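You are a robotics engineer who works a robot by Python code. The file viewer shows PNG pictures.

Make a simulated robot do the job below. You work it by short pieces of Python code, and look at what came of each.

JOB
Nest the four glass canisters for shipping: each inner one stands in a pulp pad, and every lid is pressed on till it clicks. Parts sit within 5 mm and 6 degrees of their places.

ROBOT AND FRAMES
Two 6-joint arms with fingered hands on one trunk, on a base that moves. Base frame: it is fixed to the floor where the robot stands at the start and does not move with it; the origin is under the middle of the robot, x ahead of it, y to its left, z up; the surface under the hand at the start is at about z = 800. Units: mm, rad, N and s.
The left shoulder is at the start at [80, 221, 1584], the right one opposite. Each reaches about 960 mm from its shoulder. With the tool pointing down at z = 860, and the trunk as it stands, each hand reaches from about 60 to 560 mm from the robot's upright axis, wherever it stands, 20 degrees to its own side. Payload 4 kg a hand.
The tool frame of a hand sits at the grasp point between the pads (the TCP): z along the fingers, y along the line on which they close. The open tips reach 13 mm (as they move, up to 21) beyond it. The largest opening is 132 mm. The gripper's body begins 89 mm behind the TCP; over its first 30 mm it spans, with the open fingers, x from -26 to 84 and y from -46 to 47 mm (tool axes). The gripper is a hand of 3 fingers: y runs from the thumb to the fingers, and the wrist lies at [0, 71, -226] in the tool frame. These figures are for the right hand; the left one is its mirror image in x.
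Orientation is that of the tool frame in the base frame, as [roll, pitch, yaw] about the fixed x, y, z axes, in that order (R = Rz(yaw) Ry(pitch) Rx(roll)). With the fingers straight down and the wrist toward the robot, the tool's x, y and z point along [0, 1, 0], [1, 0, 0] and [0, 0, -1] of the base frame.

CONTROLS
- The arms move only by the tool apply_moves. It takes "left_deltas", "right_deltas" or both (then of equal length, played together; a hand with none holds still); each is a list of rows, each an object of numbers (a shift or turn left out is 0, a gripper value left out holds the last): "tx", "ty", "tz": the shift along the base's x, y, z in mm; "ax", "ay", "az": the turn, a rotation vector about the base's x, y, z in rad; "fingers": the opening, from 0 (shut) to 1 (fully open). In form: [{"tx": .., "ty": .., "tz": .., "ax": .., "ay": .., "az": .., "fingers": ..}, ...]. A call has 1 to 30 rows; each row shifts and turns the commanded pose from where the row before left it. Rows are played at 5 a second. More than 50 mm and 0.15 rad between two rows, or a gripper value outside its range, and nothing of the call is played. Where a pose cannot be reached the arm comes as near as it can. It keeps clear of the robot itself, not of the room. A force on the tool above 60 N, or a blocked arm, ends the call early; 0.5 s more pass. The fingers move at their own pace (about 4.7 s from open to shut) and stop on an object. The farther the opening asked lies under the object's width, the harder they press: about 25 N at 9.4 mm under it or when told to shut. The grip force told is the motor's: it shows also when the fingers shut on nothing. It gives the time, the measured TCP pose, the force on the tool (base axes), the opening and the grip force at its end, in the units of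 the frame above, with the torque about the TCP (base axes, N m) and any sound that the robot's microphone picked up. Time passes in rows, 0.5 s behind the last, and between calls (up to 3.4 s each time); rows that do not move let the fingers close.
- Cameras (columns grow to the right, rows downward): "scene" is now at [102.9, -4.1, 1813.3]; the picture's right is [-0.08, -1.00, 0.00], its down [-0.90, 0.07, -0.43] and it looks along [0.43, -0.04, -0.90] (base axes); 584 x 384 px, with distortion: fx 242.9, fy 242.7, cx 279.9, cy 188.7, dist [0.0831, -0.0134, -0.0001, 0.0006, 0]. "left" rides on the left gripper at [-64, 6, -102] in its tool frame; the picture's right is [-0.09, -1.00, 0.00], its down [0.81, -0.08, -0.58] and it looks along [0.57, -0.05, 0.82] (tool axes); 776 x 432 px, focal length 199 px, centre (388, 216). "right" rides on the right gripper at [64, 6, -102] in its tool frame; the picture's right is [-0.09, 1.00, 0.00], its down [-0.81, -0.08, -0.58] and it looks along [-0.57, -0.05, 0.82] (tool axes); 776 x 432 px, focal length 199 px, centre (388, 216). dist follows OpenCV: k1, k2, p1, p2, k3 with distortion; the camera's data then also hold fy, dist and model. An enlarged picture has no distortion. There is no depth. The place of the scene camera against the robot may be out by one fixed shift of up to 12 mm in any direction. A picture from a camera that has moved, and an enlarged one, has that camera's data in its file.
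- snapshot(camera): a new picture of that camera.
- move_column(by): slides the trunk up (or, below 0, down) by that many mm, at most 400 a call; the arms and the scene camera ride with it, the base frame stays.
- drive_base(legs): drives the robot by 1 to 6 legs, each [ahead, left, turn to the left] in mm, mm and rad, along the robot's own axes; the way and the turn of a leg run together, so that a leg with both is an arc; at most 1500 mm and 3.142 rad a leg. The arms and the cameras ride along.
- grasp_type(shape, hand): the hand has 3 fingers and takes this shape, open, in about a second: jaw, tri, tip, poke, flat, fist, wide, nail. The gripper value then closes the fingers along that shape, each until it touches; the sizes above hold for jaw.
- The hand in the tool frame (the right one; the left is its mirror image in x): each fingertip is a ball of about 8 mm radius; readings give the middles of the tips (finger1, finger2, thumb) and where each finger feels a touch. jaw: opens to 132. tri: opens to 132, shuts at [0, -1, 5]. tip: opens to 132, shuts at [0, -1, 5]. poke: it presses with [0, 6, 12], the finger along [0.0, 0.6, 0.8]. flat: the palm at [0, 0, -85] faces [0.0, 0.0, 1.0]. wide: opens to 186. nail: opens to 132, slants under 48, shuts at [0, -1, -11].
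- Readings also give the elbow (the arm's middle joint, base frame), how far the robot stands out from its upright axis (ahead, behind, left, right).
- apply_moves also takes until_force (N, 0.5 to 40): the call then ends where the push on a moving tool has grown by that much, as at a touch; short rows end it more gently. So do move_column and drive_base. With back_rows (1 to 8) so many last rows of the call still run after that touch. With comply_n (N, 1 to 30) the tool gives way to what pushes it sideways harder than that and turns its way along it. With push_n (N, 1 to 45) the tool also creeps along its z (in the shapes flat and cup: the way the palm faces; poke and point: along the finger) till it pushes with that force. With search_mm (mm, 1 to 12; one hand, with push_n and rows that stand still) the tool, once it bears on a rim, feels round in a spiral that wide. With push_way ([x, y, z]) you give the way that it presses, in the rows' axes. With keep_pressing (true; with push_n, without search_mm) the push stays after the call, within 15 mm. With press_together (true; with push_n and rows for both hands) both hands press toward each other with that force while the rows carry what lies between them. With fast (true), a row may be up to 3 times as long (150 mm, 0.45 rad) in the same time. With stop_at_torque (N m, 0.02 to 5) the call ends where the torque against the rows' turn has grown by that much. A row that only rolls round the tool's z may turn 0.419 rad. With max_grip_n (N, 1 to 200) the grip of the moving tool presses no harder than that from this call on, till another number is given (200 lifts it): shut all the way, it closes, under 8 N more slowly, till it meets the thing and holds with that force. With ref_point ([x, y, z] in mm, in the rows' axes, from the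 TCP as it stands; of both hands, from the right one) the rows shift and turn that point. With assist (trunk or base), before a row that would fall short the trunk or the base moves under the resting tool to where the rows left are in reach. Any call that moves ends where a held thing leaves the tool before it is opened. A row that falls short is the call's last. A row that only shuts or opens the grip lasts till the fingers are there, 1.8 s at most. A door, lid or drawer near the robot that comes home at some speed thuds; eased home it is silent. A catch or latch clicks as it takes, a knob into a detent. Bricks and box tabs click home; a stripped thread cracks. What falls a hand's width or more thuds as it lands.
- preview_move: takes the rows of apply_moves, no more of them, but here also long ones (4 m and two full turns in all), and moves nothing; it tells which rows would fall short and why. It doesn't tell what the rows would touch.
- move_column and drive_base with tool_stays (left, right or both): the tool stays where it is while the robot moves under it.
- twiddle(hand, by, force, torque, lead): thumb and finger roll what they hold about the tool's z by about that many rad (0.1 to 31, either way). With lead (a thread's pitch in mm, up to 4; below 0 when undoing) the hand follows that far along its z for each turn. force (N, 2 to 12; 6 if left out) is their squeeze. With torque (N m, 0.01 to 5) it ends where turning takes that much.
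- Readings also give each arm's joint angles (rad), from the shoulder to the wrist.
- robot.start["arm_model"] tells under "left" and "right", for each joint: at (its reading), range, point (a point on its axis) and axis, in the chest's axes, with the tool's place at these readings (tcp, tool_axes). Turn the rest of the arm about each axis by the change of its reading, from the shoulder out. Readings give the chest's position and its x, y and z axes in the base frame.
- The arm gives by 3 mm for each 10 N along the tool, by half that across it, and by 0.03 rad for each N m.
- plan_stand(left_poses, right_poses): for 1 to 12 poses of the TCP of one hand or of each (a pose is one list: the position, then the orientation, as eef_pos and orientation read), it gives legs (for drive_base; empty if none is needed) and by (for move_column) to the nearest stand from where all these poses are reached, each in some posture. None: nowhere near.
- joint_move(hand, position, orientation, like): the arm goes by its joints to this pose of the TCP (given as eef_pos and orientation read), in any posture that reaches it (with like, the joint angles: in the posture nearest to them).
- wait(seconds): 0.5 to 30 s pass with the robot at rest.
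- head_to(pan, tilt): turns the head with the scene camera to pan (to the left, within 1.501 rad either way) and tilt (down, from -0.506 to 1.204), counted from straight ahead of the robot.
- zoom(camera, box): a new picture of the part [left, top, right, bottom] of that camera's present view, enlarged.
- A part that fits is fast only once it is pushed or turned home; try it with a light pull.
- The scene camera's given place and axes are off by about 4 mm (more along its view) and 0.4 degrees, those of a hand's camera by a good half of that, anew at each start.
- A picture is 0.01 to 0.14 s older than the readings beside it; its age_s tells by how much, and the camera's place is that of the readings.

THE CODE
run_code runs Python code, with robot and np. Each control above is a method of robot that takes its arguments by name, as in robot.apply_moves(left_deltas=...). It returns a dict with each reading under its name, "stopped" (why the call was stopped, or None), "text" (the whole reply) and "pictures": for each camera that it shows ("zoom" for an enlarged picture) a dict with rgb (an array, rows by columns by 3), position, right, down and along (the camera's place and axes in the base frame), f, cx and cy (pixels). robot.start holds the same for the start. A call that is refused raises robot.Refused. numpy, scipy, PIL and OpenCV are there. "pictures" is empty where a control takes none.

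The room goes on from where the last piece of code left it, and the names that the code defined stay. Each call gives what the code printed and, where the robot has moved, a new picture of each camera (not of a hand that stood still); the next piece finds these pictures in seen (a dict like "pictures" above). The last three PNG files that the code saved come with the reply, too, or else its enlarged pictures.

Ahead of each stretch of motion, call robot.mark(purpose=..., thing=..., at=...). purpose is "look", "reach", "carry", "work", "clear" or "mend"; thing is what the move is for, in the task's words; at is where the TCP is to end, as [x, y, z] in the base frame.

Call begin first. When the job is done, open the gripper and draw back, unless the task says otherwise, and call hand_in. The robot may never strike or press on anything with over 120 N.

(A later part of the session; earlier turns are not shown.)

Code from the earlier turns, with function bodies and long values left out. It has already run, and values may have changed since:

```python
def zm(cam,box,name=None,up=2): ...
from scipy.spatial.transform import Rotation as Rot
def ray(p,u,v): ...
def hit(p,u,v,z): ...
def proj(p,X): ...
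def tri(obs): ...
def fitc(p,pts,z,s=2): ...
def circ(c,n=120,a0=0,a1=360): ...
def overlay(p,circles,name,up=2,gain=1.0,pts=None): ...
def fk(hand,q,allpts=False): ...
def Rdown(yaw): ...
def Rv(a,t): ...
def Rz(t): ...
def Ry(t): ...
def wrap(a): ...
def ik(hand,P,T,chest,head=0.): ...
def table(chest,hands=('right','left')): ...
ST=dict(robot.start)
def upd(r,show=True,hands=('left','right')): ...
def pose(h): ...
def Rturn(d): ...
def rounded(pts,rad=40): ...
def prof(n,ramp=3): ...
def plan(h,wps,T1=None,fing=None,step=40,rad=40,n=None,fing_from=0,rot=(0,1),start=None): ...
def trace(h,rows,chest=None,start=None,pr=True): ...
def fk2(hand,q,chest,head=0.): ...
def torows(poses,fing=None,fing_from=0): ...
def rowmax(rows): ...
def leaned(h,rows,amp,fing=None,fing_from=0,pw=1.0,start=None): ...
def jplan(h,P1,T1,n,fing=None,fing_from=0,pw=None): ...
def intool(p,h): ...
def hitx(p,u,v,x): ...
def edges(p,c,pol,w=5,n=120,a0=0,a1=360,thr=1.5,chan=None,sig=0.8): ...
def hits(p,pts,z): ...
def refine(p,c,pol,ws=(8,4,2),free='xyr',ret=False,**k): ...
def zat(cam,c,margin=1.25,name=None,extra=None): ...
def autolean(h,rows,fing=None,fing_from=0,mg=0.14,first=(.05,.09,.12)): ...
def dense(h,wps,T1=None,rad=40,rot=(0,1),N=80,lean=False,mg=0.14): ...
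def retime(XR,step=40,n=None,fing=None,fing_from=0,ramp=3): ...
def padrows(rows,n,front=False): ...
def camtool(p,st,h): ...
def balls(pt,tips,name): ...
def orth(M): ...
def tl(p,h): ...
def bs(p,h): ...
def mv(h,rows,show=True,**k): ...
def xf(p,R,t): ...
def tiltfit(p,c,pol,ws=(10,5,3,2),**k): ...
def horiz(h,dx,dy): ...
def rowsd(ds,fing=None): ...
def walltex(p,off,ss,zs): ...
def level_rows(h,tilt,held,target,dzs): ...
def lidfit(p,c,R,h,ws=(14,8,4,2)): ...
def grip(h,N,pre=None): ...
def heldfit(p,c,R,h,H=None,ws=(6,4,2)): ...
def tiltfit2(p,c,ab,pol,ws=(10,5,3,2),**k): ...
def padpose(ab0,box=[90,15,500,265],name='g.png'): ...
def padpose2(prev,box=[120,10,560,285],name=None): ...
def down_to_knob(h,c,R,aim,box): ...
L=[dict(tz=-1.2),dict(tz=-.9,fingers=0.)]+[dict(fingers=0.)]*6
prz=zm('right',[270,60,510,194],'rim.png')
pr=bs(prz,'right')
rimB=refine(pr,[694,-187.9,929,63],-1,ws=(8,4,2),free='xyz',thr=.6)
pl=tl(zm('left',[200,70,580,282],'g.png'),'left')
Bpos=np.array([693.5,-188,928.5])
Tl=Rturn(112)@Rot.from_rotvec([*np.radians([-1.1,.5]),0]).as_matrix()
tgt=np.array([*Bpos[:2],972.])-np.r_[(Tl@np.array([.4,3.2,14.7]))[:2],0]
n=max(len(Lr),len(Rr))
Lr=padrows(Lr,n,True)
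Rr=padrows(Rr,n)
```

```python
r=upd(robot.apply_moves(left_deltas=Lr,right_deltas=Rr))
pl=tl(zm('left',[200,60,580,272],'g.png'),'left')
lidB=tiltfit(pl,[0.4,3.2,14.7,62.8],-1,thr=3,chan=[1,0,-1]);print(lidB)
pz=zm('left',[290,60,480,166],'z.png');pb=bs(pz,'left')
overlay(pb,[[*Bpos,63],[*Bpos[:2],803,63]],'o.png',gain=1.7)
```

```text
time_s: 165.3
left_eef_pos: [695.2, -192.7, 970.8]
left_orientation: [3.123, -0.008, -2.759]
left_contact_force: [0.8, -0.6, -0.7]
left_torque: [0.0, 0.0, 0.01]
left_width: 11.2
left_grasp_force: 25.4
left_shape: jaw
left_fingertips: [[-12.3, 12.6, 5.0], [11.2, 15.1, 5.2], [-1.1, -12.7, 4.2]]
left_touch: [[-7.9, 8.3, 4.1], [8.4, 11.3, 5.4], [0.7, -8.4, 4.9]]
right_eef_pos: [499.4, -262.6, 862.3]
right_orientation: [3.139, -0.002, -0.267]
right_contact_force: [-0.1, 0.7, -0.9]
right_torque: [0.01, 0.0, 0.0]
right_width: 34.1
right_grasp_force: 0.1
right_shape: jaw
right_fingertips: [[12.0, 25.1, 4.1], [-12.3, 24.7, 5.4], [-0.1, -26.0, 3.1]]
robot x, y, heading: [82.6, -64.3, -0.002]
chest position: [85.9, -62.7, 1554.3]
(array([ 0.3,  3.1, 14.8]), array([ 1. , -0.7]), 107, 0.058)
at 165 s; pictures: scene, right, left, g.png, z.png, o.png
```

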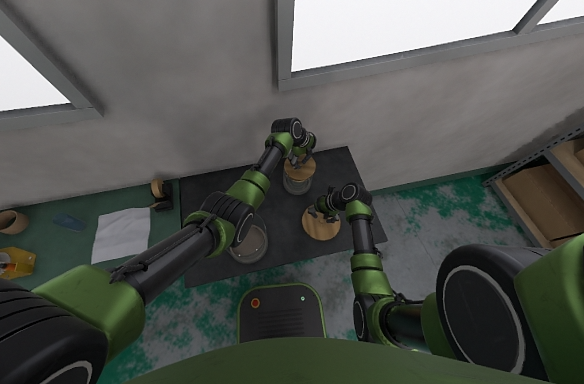

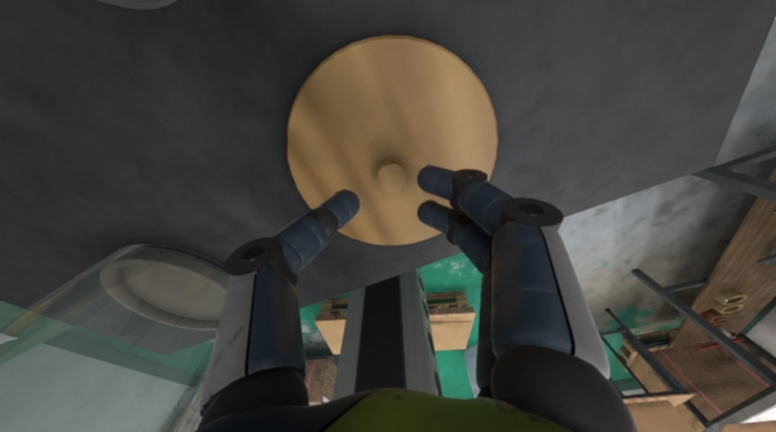

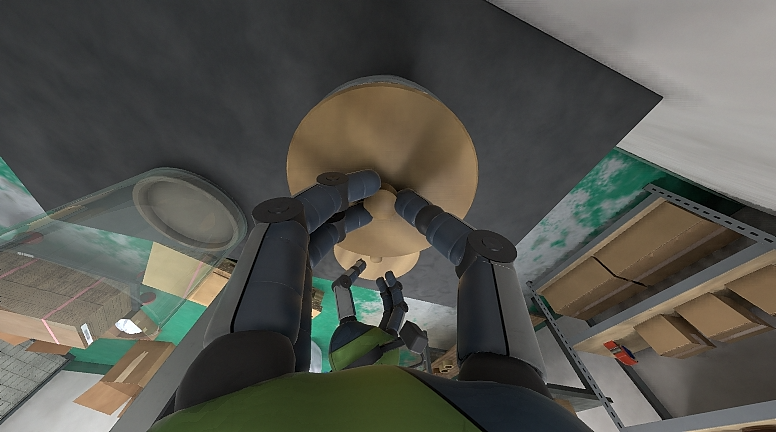

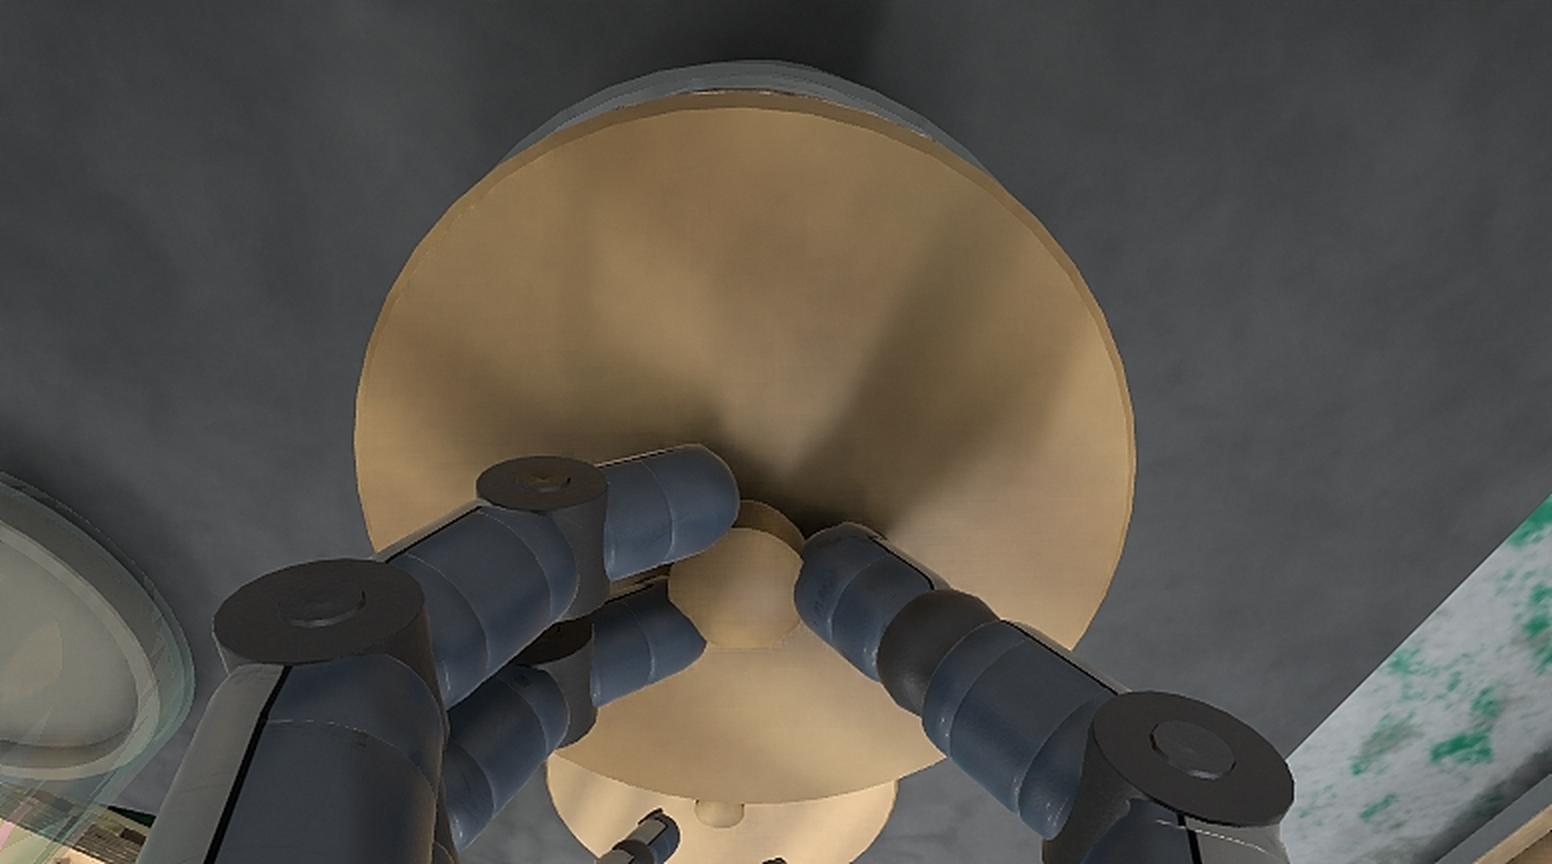

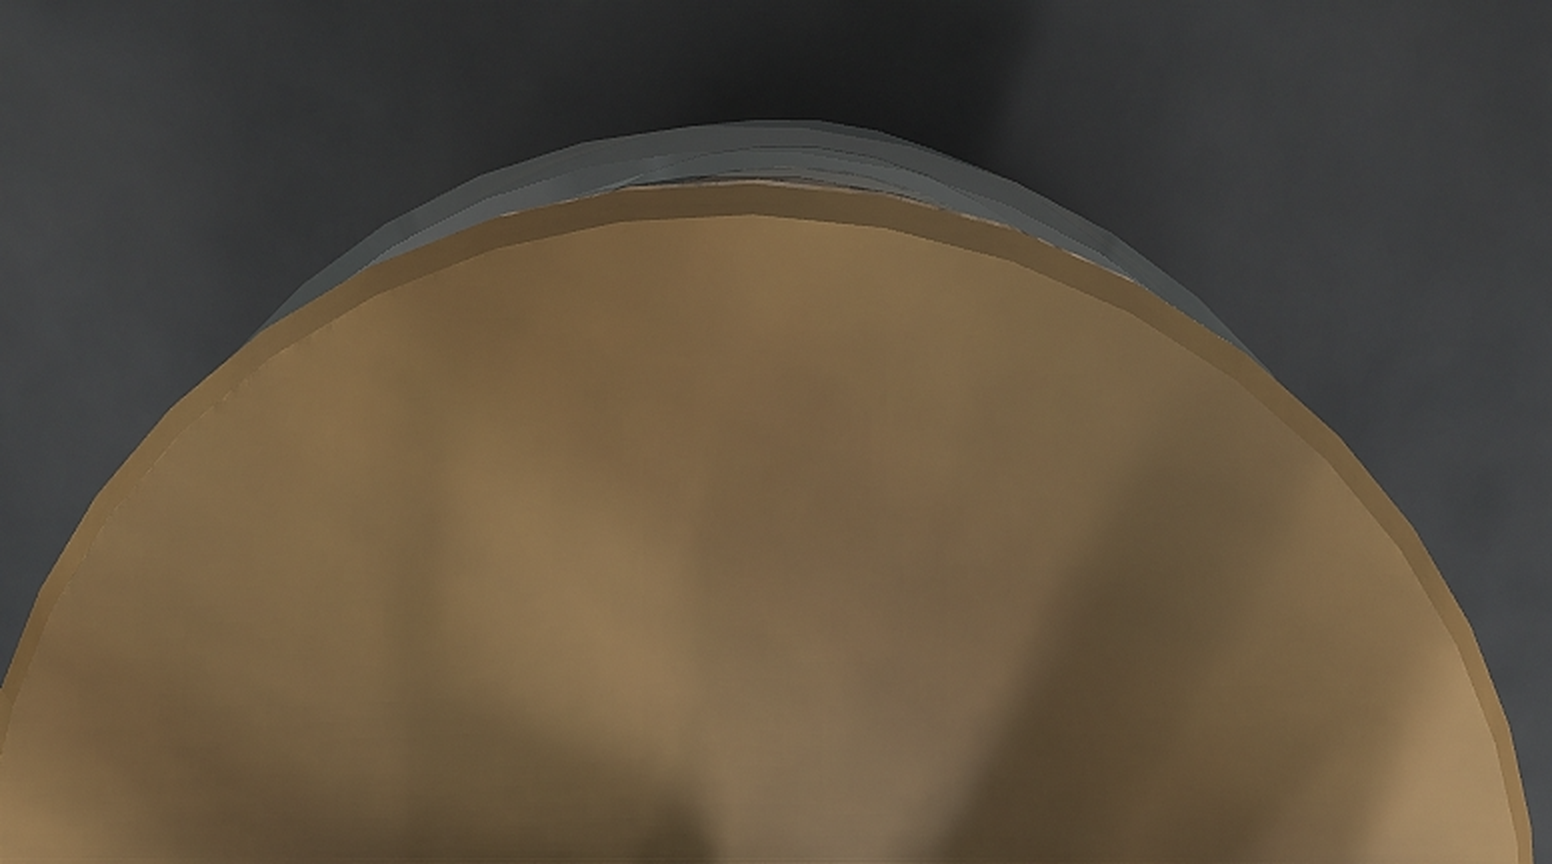

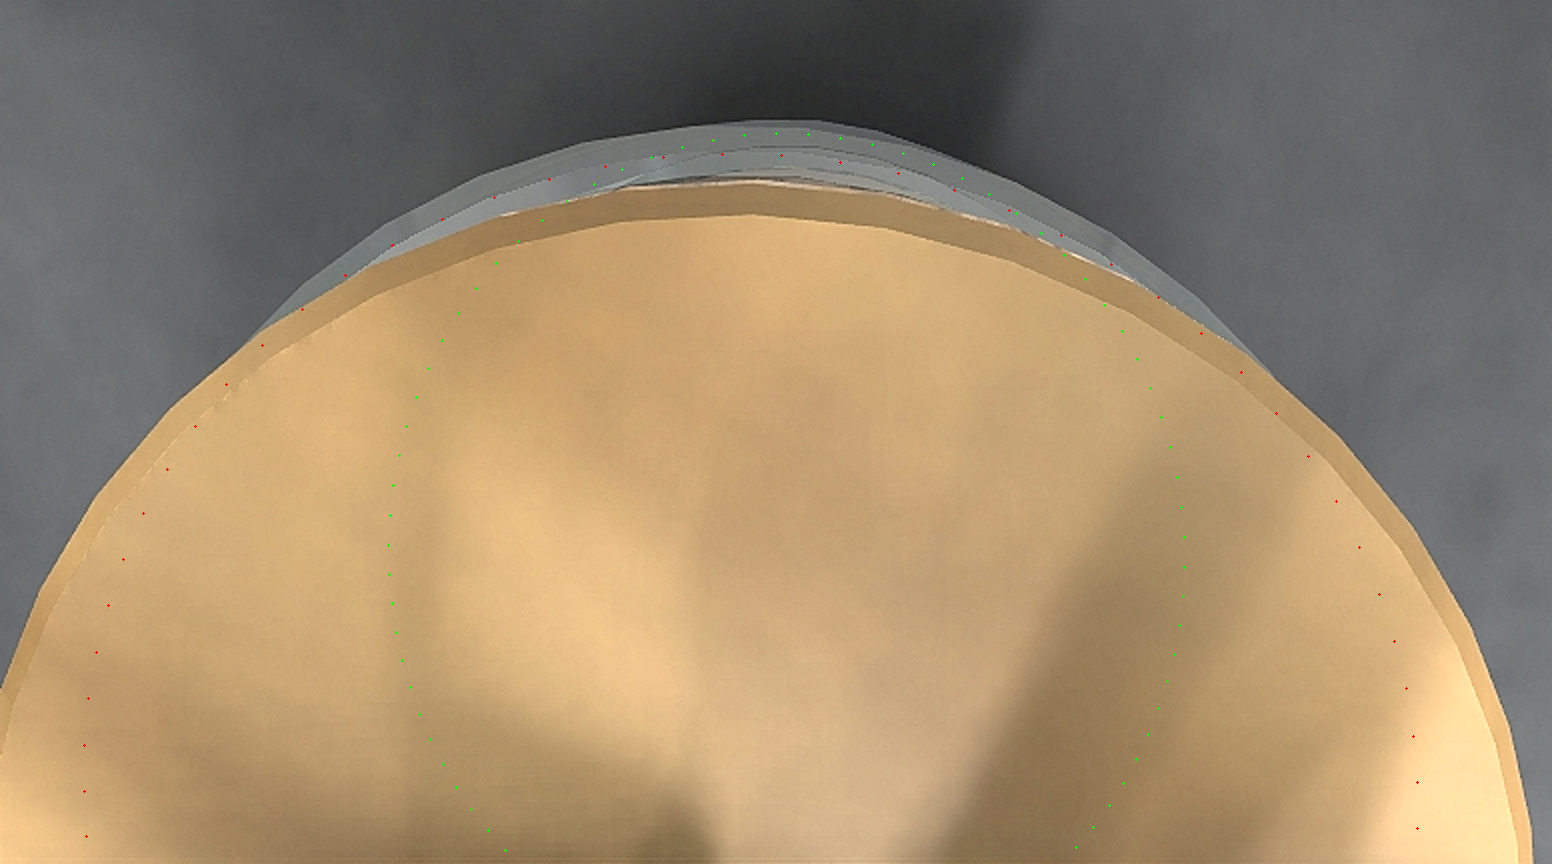

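```python
P,R=pose('left');pt=tl(pz,'left')
for z in (925,928,931):
    c0=R.T@(np.array([696.3,-187,z])-P)
    o=refine(pt,[*c0,63],-1,ws=(6,3,2),free='xy',a0=140,a1=222,thr=.8,n=200)
    i_=refine(pt,[*o[0][:3],60],-1,ws=(4,2),free='xy',a0=152,a1=212,thr=.8,n=200)
    print(z,o,P+R@o[0][:3],i_)
print('lid',P+R@lidB[0])
c0=R.T@(np.array([696.3,-187,928])-P);o=refine(pt,[*c0,63],-1,ws=(6,3,2),free='xy',a0=140,a1=222,thr=.8,n=200);ob=P+R@o[0][:3]
overlay(pb,[[*ob,63],[*ob[:2],803,63],[*ob,60]],'o.png',gain=1.7)
ps=zat('scene',[680,-188,930,63],extra=[680,-188,803,63],name='s.png')
```

```text
925 (array([-2.6,  4.1, 45.9, 63. ]), (67, 0.08)) [ 695.42296352 -187.27164589  924.96482509] (array([-2.6,  4.1, 45.9, 60. ]), (79, 0.09))
928 (array([-2.7,  3.9, 42.9, 63. ]), (34, 0.07)) [ 695.63343835 -187.46261742  927.9596924 ] (array([-2.6,  3.8, 42.9, 60. ]), (80, 0.09))
931 (array([-2.7,  4.1, 39.9, 63. ]), (32, 0.07)) [ 695.60189639 -187.31988243  930.9627961 ] (array([-2.7,  3.7, 39.9, 60. ]), (80, 0.09))
lid [ 693.55247081 -189.72538206  956.06306356]
at 165 s; pictures: o.png, s.png
```

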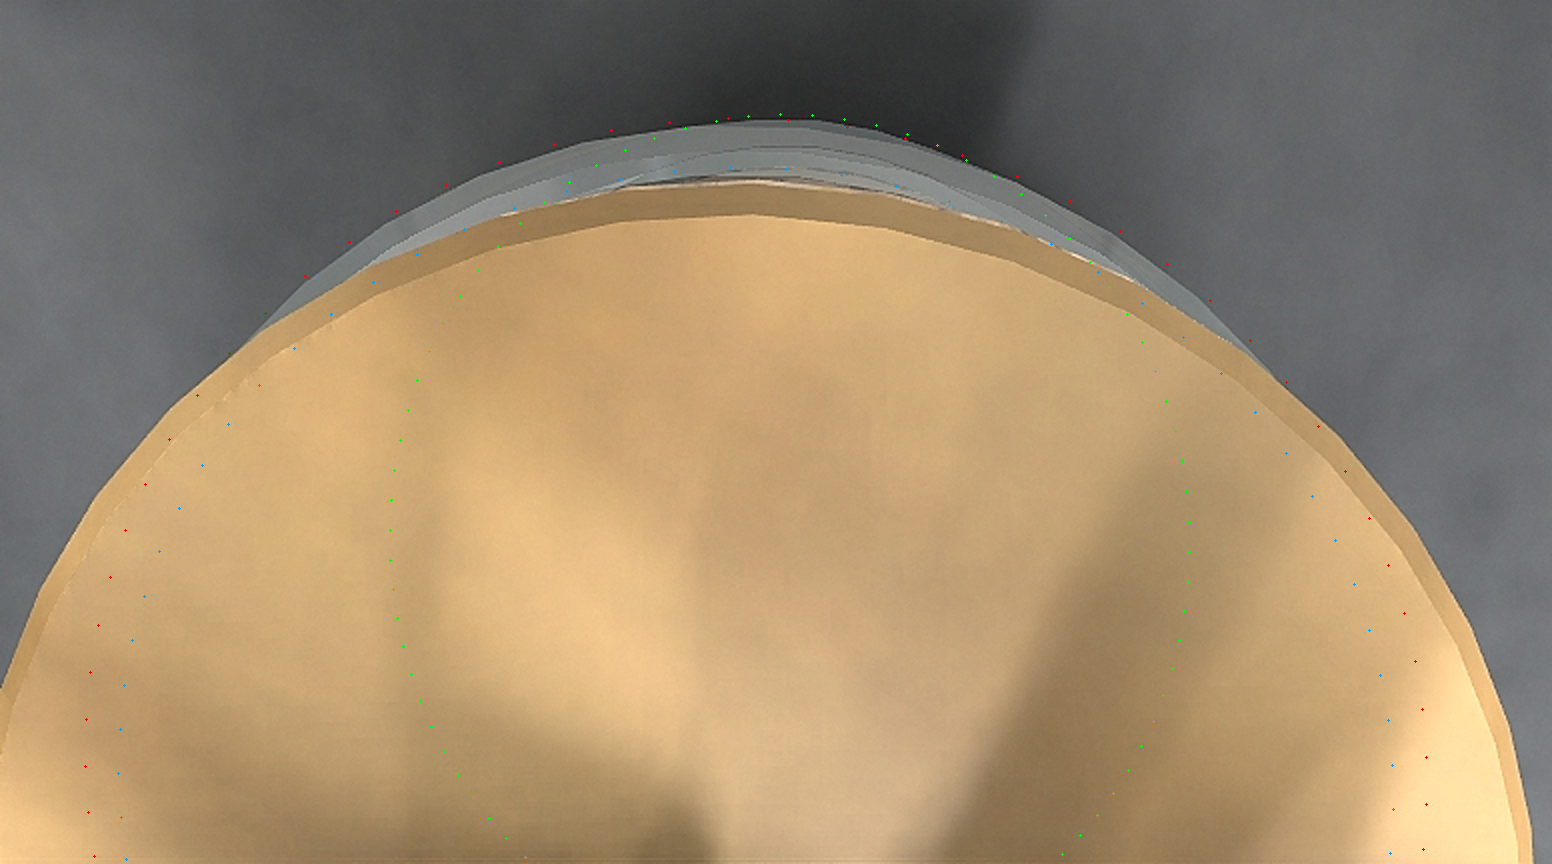

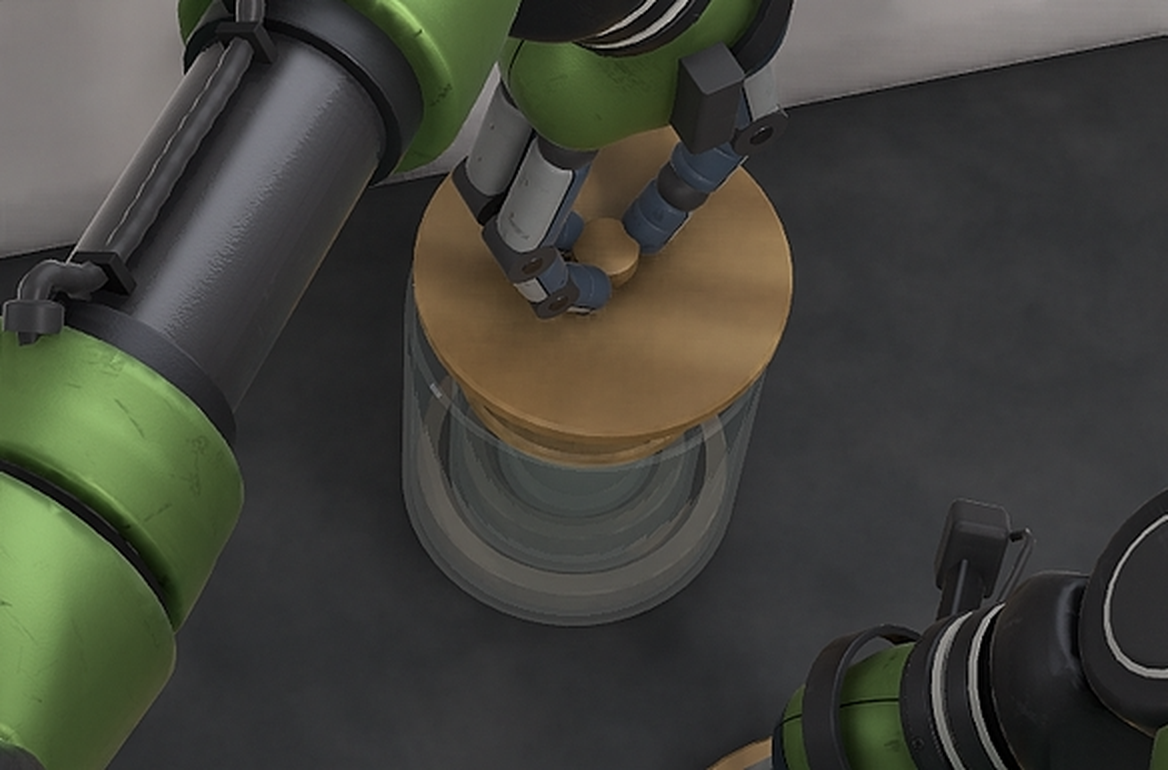

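```python
rows=level_rows('left',[1.05,-.6],lidB[0],[-2.6,3.9,42.9],[3,4,3])
r=mv('left',rows,until_force=4)
P,R=pose('left')
pz=zm('left',[290,60,480,166],'z.png');pt=tl(pz,'left')
o=refine(pt,[.2,2.8,33,63],-1,ws=(6,3,2),free='xy',a0=150,a1=210,thr=.8,n=200);print(o,P+R@o[0][:3],'lid',P+R@lidB[0])
overlay(pt,[o[0],[*lidB[0],62.8]],'o.png',gain=1.7)
ps=zat('scene',[680,-188,930,63],name='s.png')
```

```text
gap 28.1 shift [2.  2.2] turn deg [-0.1  0.1  0. ]
time_s: 166.4
left_eef_pos: [698.2, -189.6, 961.2]
left_orientation: [3.123, -0.008, -2.759]
left_contact_force: [0.3, -0.2, 0.1]
left_torque: [0.01, -0.03, 0.0]
left_width: 11.2
left_grasp_force: 25.2
left_shape: jaw
left_fingertips: [[-12.3, 12.6, 5.0], [11.2, 15.1, 5.2], [-1.1, -12.7, 4.2]]
left_touch: [[-8.7, 8.6, 4.9], [8.0, 11.6, 4.3], [0.1, -8.2, 5.6]]
robot x, y, heading: [82.6, -64.3, -0.002]
chest position: [86.0, -62.8, 1554.3]
(array([ 0.4,  2.8, 33. , 63. ]), (70, 0.1)) [ 696.31027137 -186.68143566  928.26201421] lid [ 696.55247081 -186.62538206  946.46306356]
at 166 s; pictures: scene, left, z.png, o.png, s.png
```

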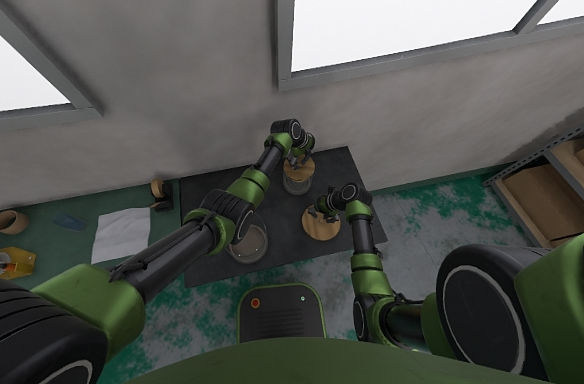

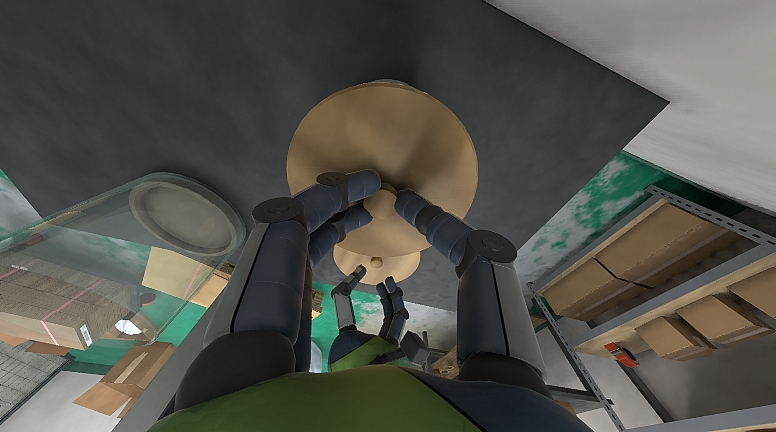

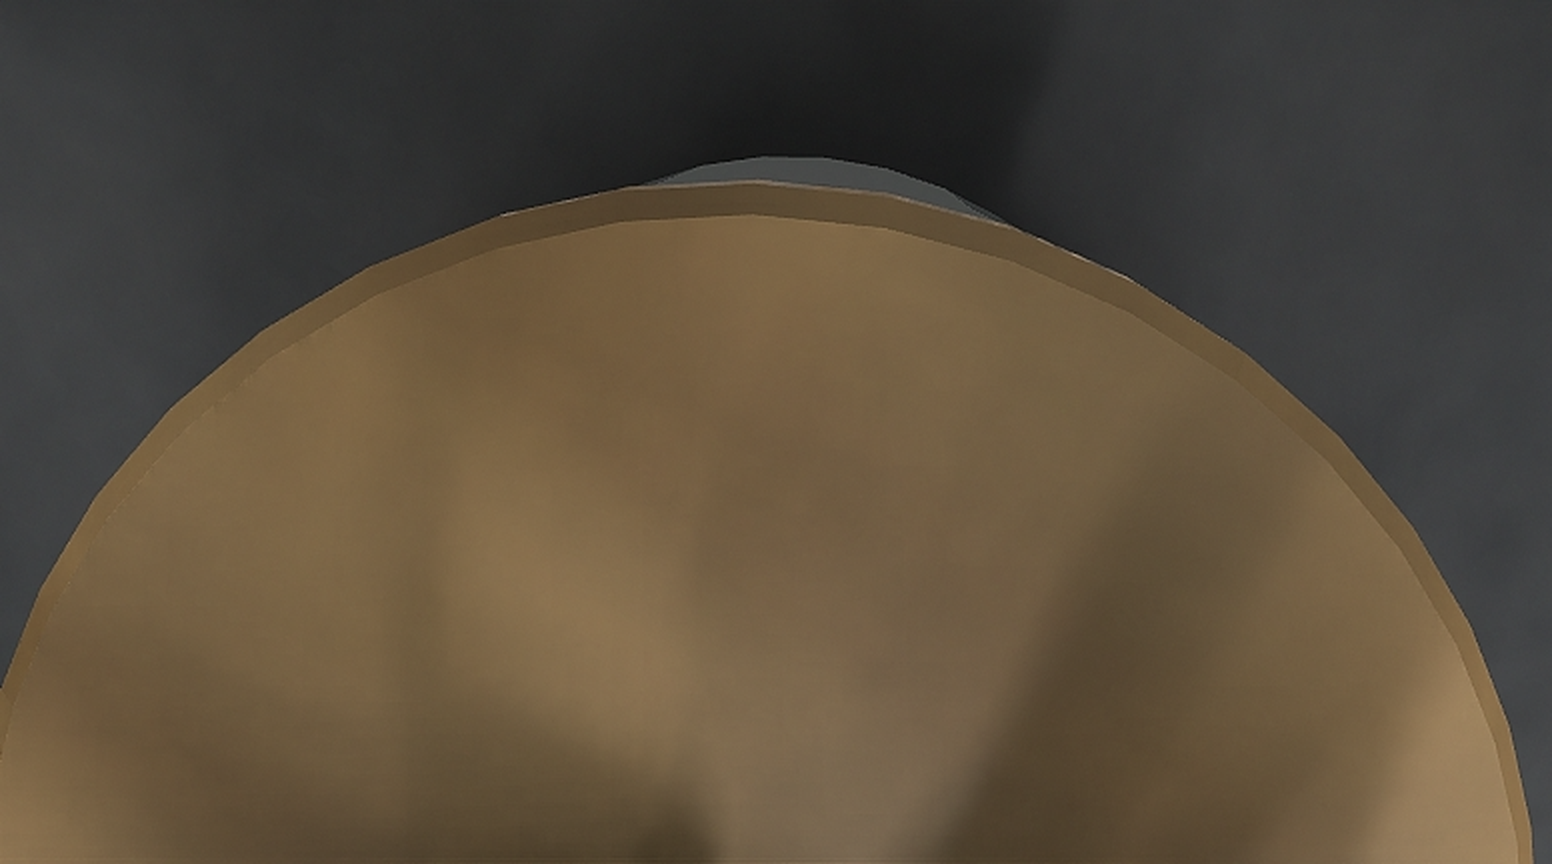

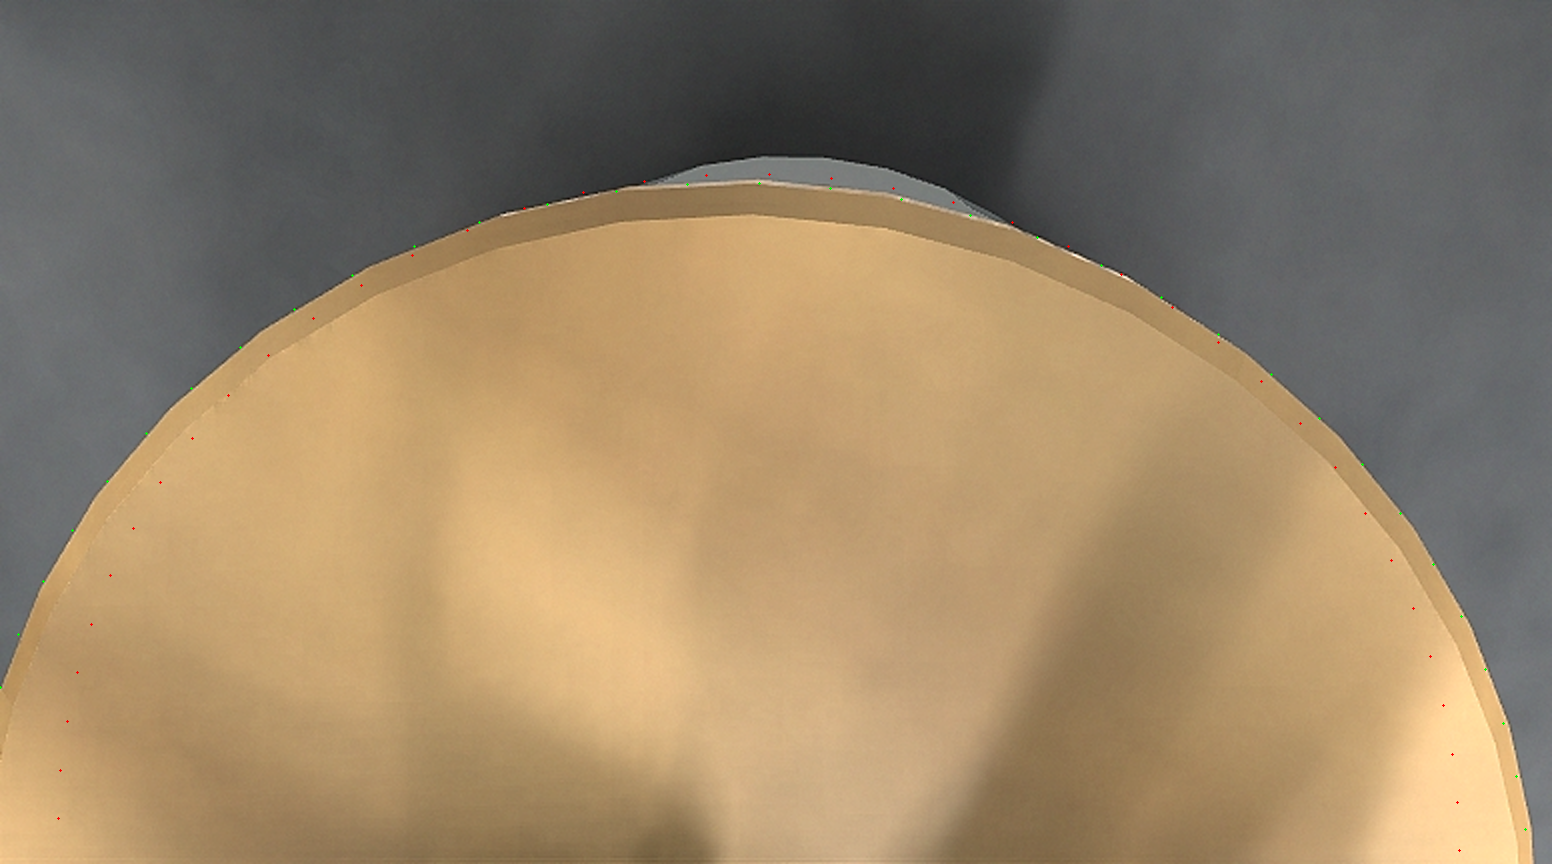

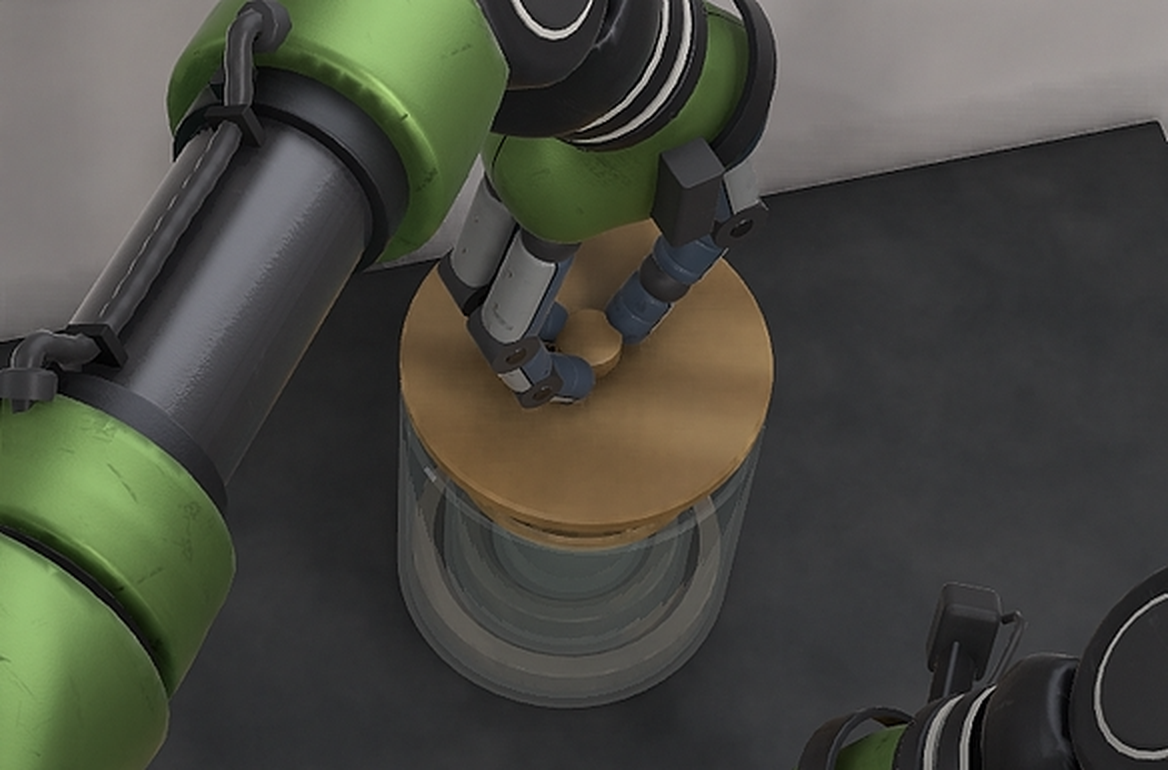

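```python
r=mv('left',rowsd([[-.5,-.4,-2]]+[[0,0,-3]]*3+[[0,0,-2]]*3),until_force=4)
P,R=pose('left')
pl=tl(zm('left',[200,60,580,272]),'left')
l2=tiltfit(pl,[0.4,3.2,14.7,62.8],-1,thr=3,chan=[1,0,-1]);print(l2,P+R@l2[0],R@Rot.from_rotvec([*np.radians(l2[1]),0]).as_matrix()[:,2])
pz=zm('left',[290,60,480,166],'z.png')
ps=zat('scene',[680,-188,930,63],name='s.png')
```

```text
time_s: 168.5
left_eef_pos: [696.6, -190.7, 948.7]
left_orientation: [3.123, -0.009, -2.759]
left_contact_force: [-1.6, -0.2, 1.5]
left_torque: [-0.04, 0.0, 0.02]
left_width: 11.3
left_grasp_force: 25.0
left_shape: jaw
left_fingertips: [[-12.3, 12.6, 5.0], [11.2, 15.1, 5.2], [-1.1, -12.7, 4.2]]
left_touch: [[-8.3, 9.0, 4.8], [8.2, 11.3, 5.4], [-0.3, -8.3, 4.7]]
robot x, y, heading: [82.6, -64.3, -0.002]
chest position: [85.6, -62.8, 1554.2]
stopped in row 7 (left hand): the force on the tool changed by as much as was asked; the commanded pose now lies on the row's line, as far along as the tool got
(array([ 0.4,  3.1, 14.7]), array([ 0.9, -0.3]), 107, 0.052) [ 694.84756217 -187.76960366  934.06436749] [-0.00456889  0.00127068 -0.99998876]
at 169 s; pictures: scene, left, z.png, s.png
```

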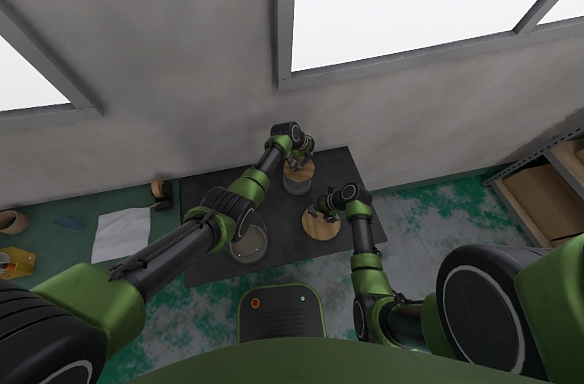

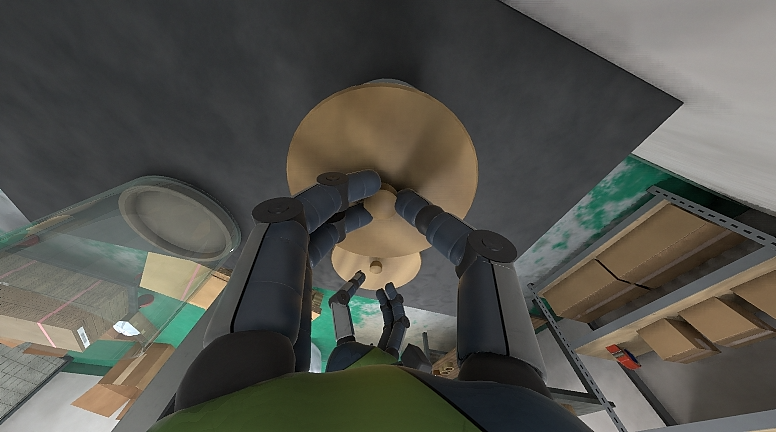

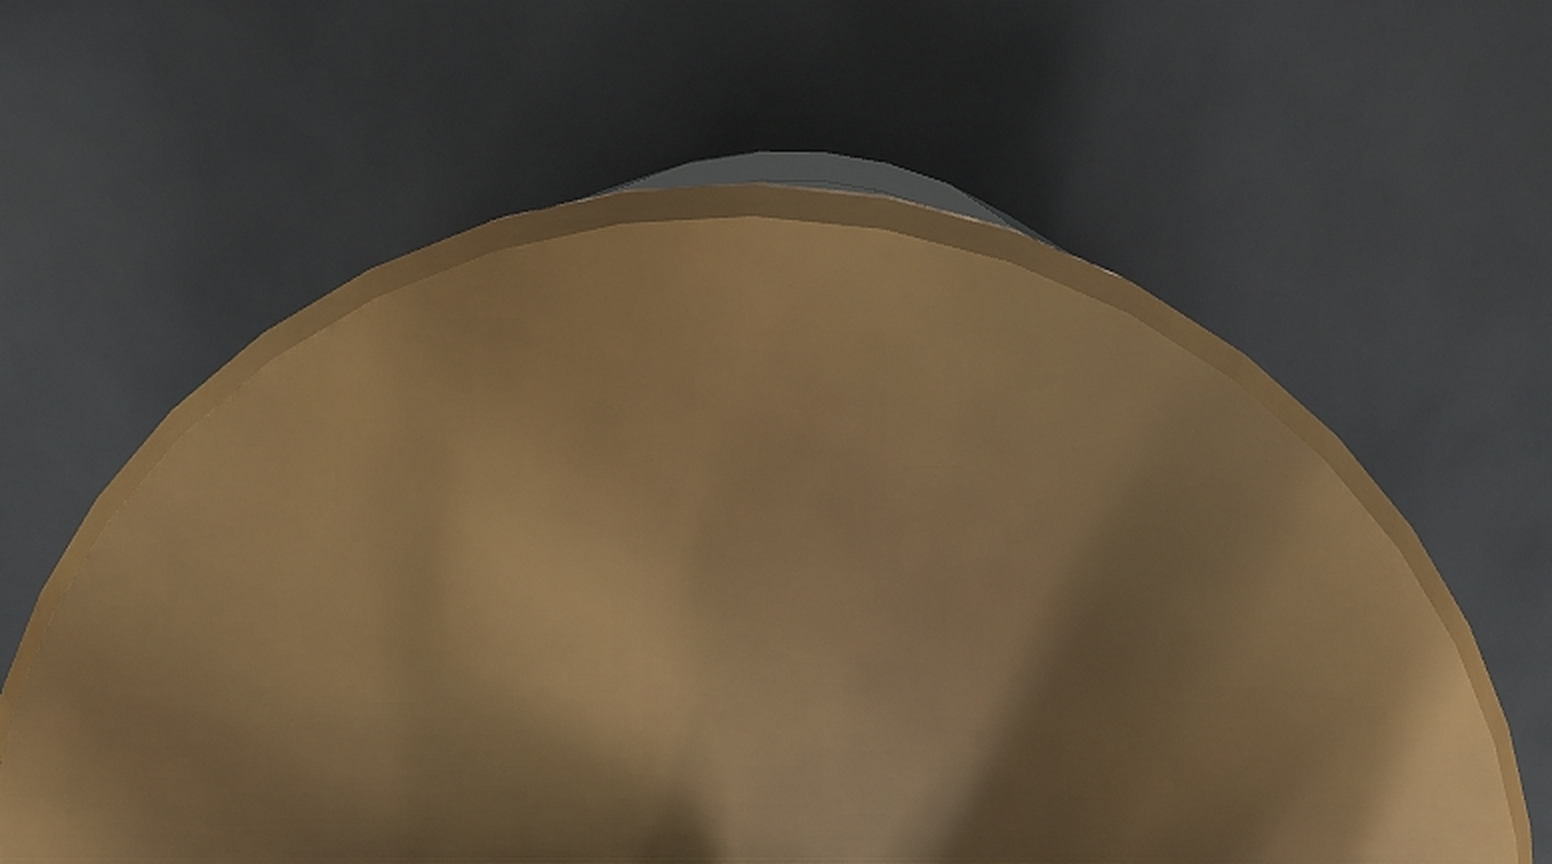

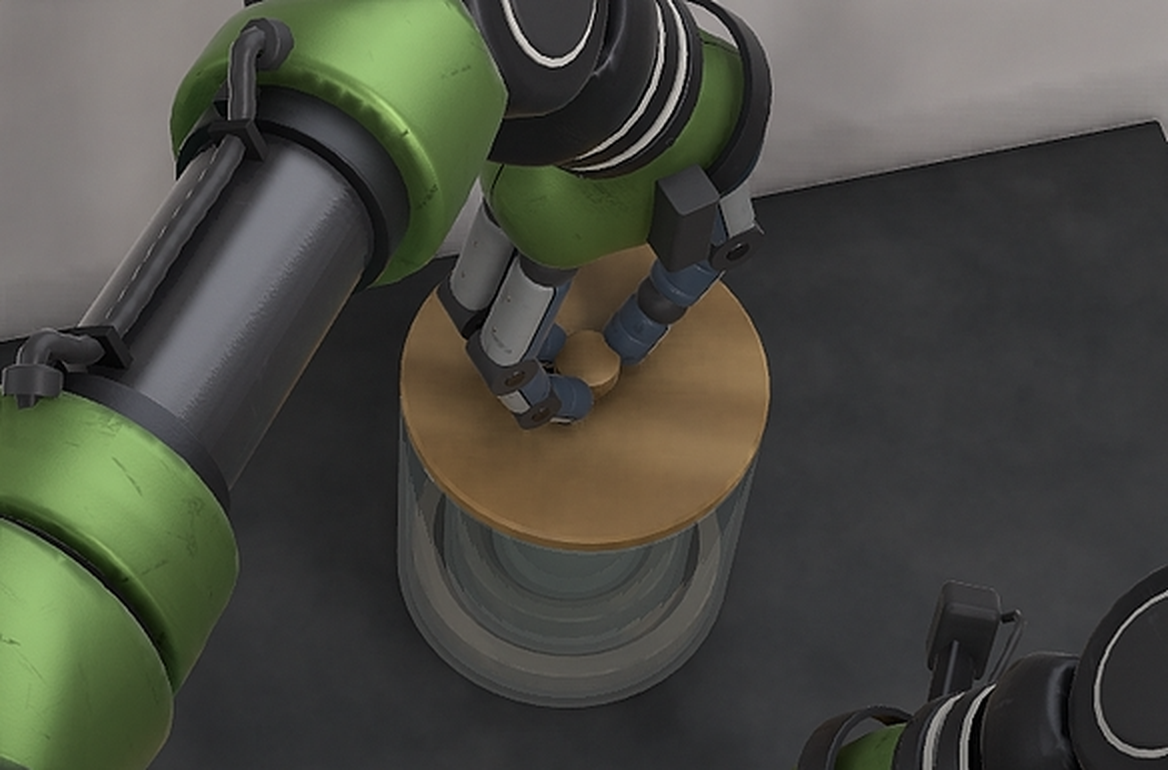

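```python
robot.mark(purpose='work',thing='lid of the second canister',at=[696,-191,946])
r=mv('left',[dict(tz=-1.5)]*10,until_force=25)
P,R=pose('left')
pl=tl(zm('left',[200,60,580,272],'g.png'),'left')
l2=tiltfit(pl,[0.4,3.2,14.2,62.8],-1,thr=3,chan=[1,0,-1]);print(l2,P+R@l2[0],R@Rot.from_rotvec([*np.radians(l2[1]),0]).as_matrix()[:,2])
ps=zat('scene',[680,-188,930,63],name='s.png')
```

```text
time_s: 171.2
left_eef_pos: [698.5, -192.4, 946.1]
left_orientation: [3.117, -0.012, -2.761]
left_contact_force: [-2.8, -0.4, 3.8]
left_torque: [0.13, 0.07, -0.01]
left_width: 14.1
left_grasp_force: 24.7
left_shape: jaw
left_fingertips: [[-11.6, 13.1, 4.7], [11.8, 17.3, 4.8], [-0.2, -12.4, 3.1]]
left_touch: [[-7.6, 10.1, 4.3], [8.7, 13.1, 4.7], [1.2, -5.8, 2.6]]
robot x, y, heading: [82.8, -64.4, -0.002]
chest position: [86.3, -63.0, 1554.0]
heard: snap
stopped in row 10 (left hand): the force on the tool changed by as much as was asked; the commanded pose now lies on the row's line, as far along as the tool got
(array([ 0.7,  4.4, 13.7]), array([ 1.2, -0.4]), 108, 0.056) [ 695.93963421 -188.32387781  932.52171753] [-0.00601517  0.00152277 -0.99998075]
at 171 s; pictures: scene, g.png, s.png
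```

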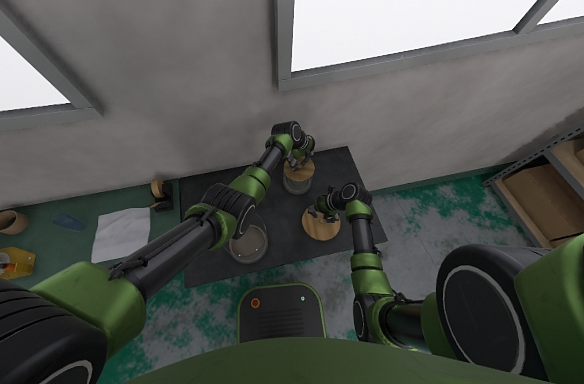

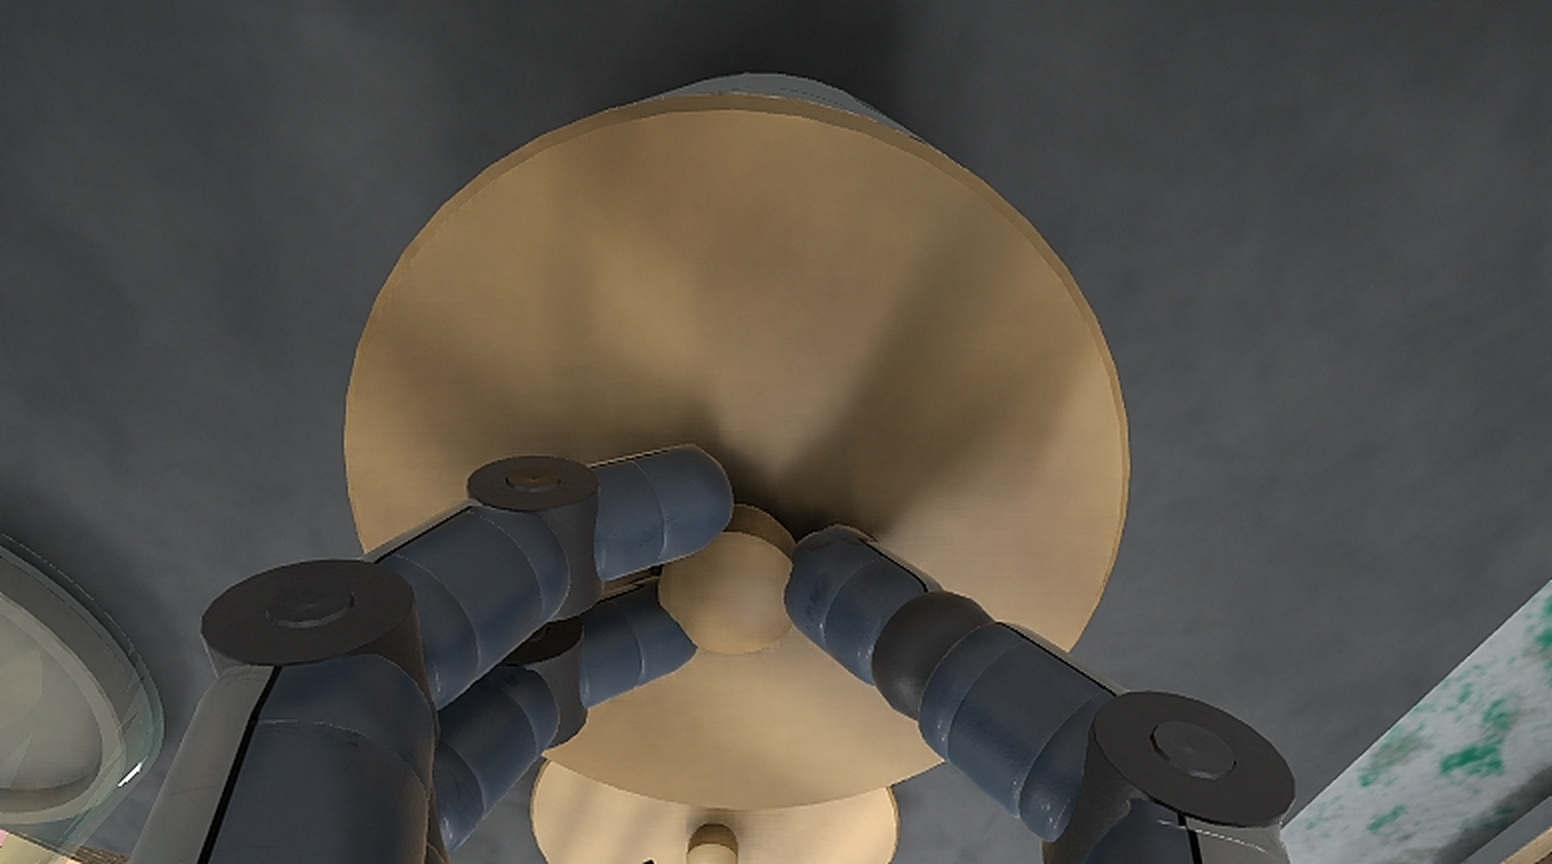

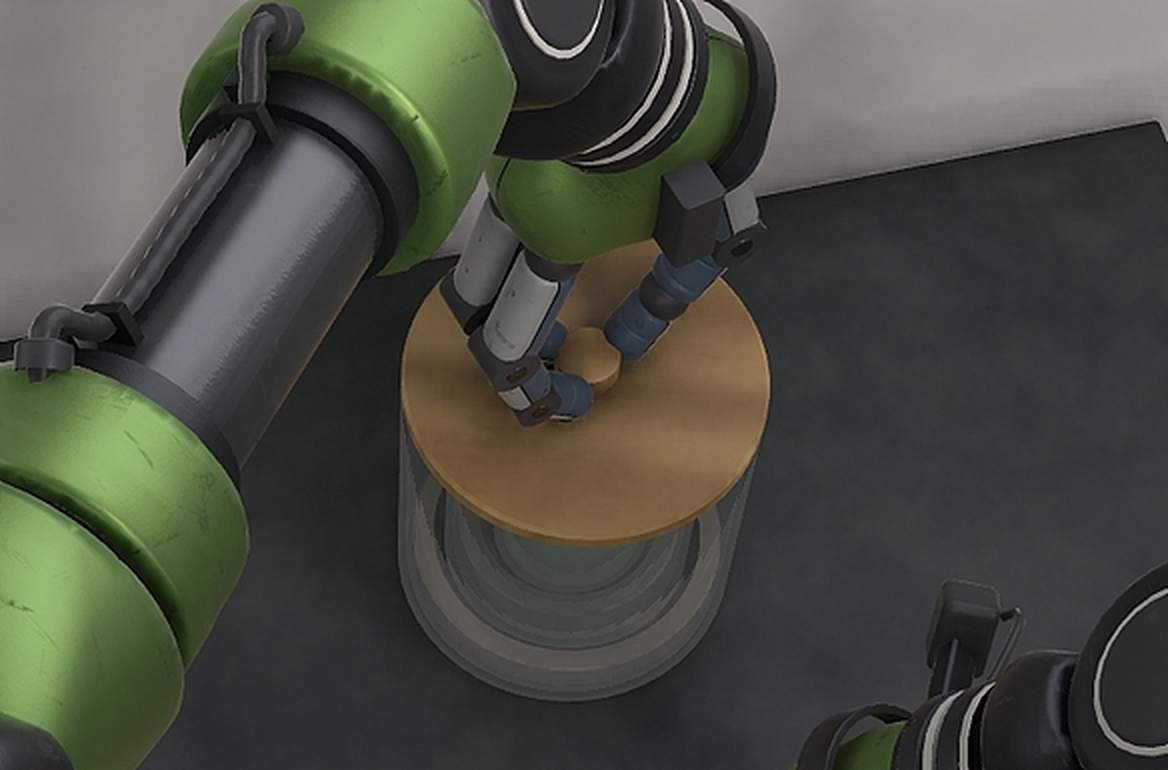

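```python
robot.mark(purpose='carry',thing='second canister',at=[437,38,955])
r=mv('left',rowsd([[0,0,2],[0,0,3],[0,0,3],[0,0,4],[0,0,4]]))
P,R=pose('left')
pl=tl(zm('left',[200,60,580,272],'g.png'),'left')
l2=tiltfit(pl,[0.6,4.2,14.2,62.8],-1,thr=3,chan=[1,0,-1]);print(l2,P+R@l2[0],R@Rot.from_rotvec([*np.radians(l2[1]),0]).as_matrix()[:,2])
ps=zat('scene',[680,-188,930,63],name='s.png')
```

```text
time_s: 172.6
left_eef_pos: [696.8, -189.2, 959.3]
left_orientation: [3.124, -0.01, -2.761]
left_contact_force: [0.4, -0.3, -0.7]
left_torque: [0.0, -0.02, 0.01]
left_width: 13.6
left_grasp_force: 25.0
left_shape: jaw
left_fingertips: [[-11.6, 13.1, 4.7], [11.8, 17.3, 4.8], [-0.2, -12.4, 3.1]]
left_touch: [[-8.5, 10.7, 4.5], [7.7, 12.5, 5.3], [0.2, -7.9, 3.3]]
robot x, y, heading: [82.5, -64.3, -0.002]
chest position: [86.2, -62.8, 1554.3]
heard: pop
(array([ 0.4,  4. , 14.2]), array([ 2.4, -0.8]), 110, 0.051) [ 694.71902985 -185.45592735  945.17727069] [ 0.01270224 -0.02108332 -0.99969703]
at 173 s; pictures: scene, left, g.png, s.png
```

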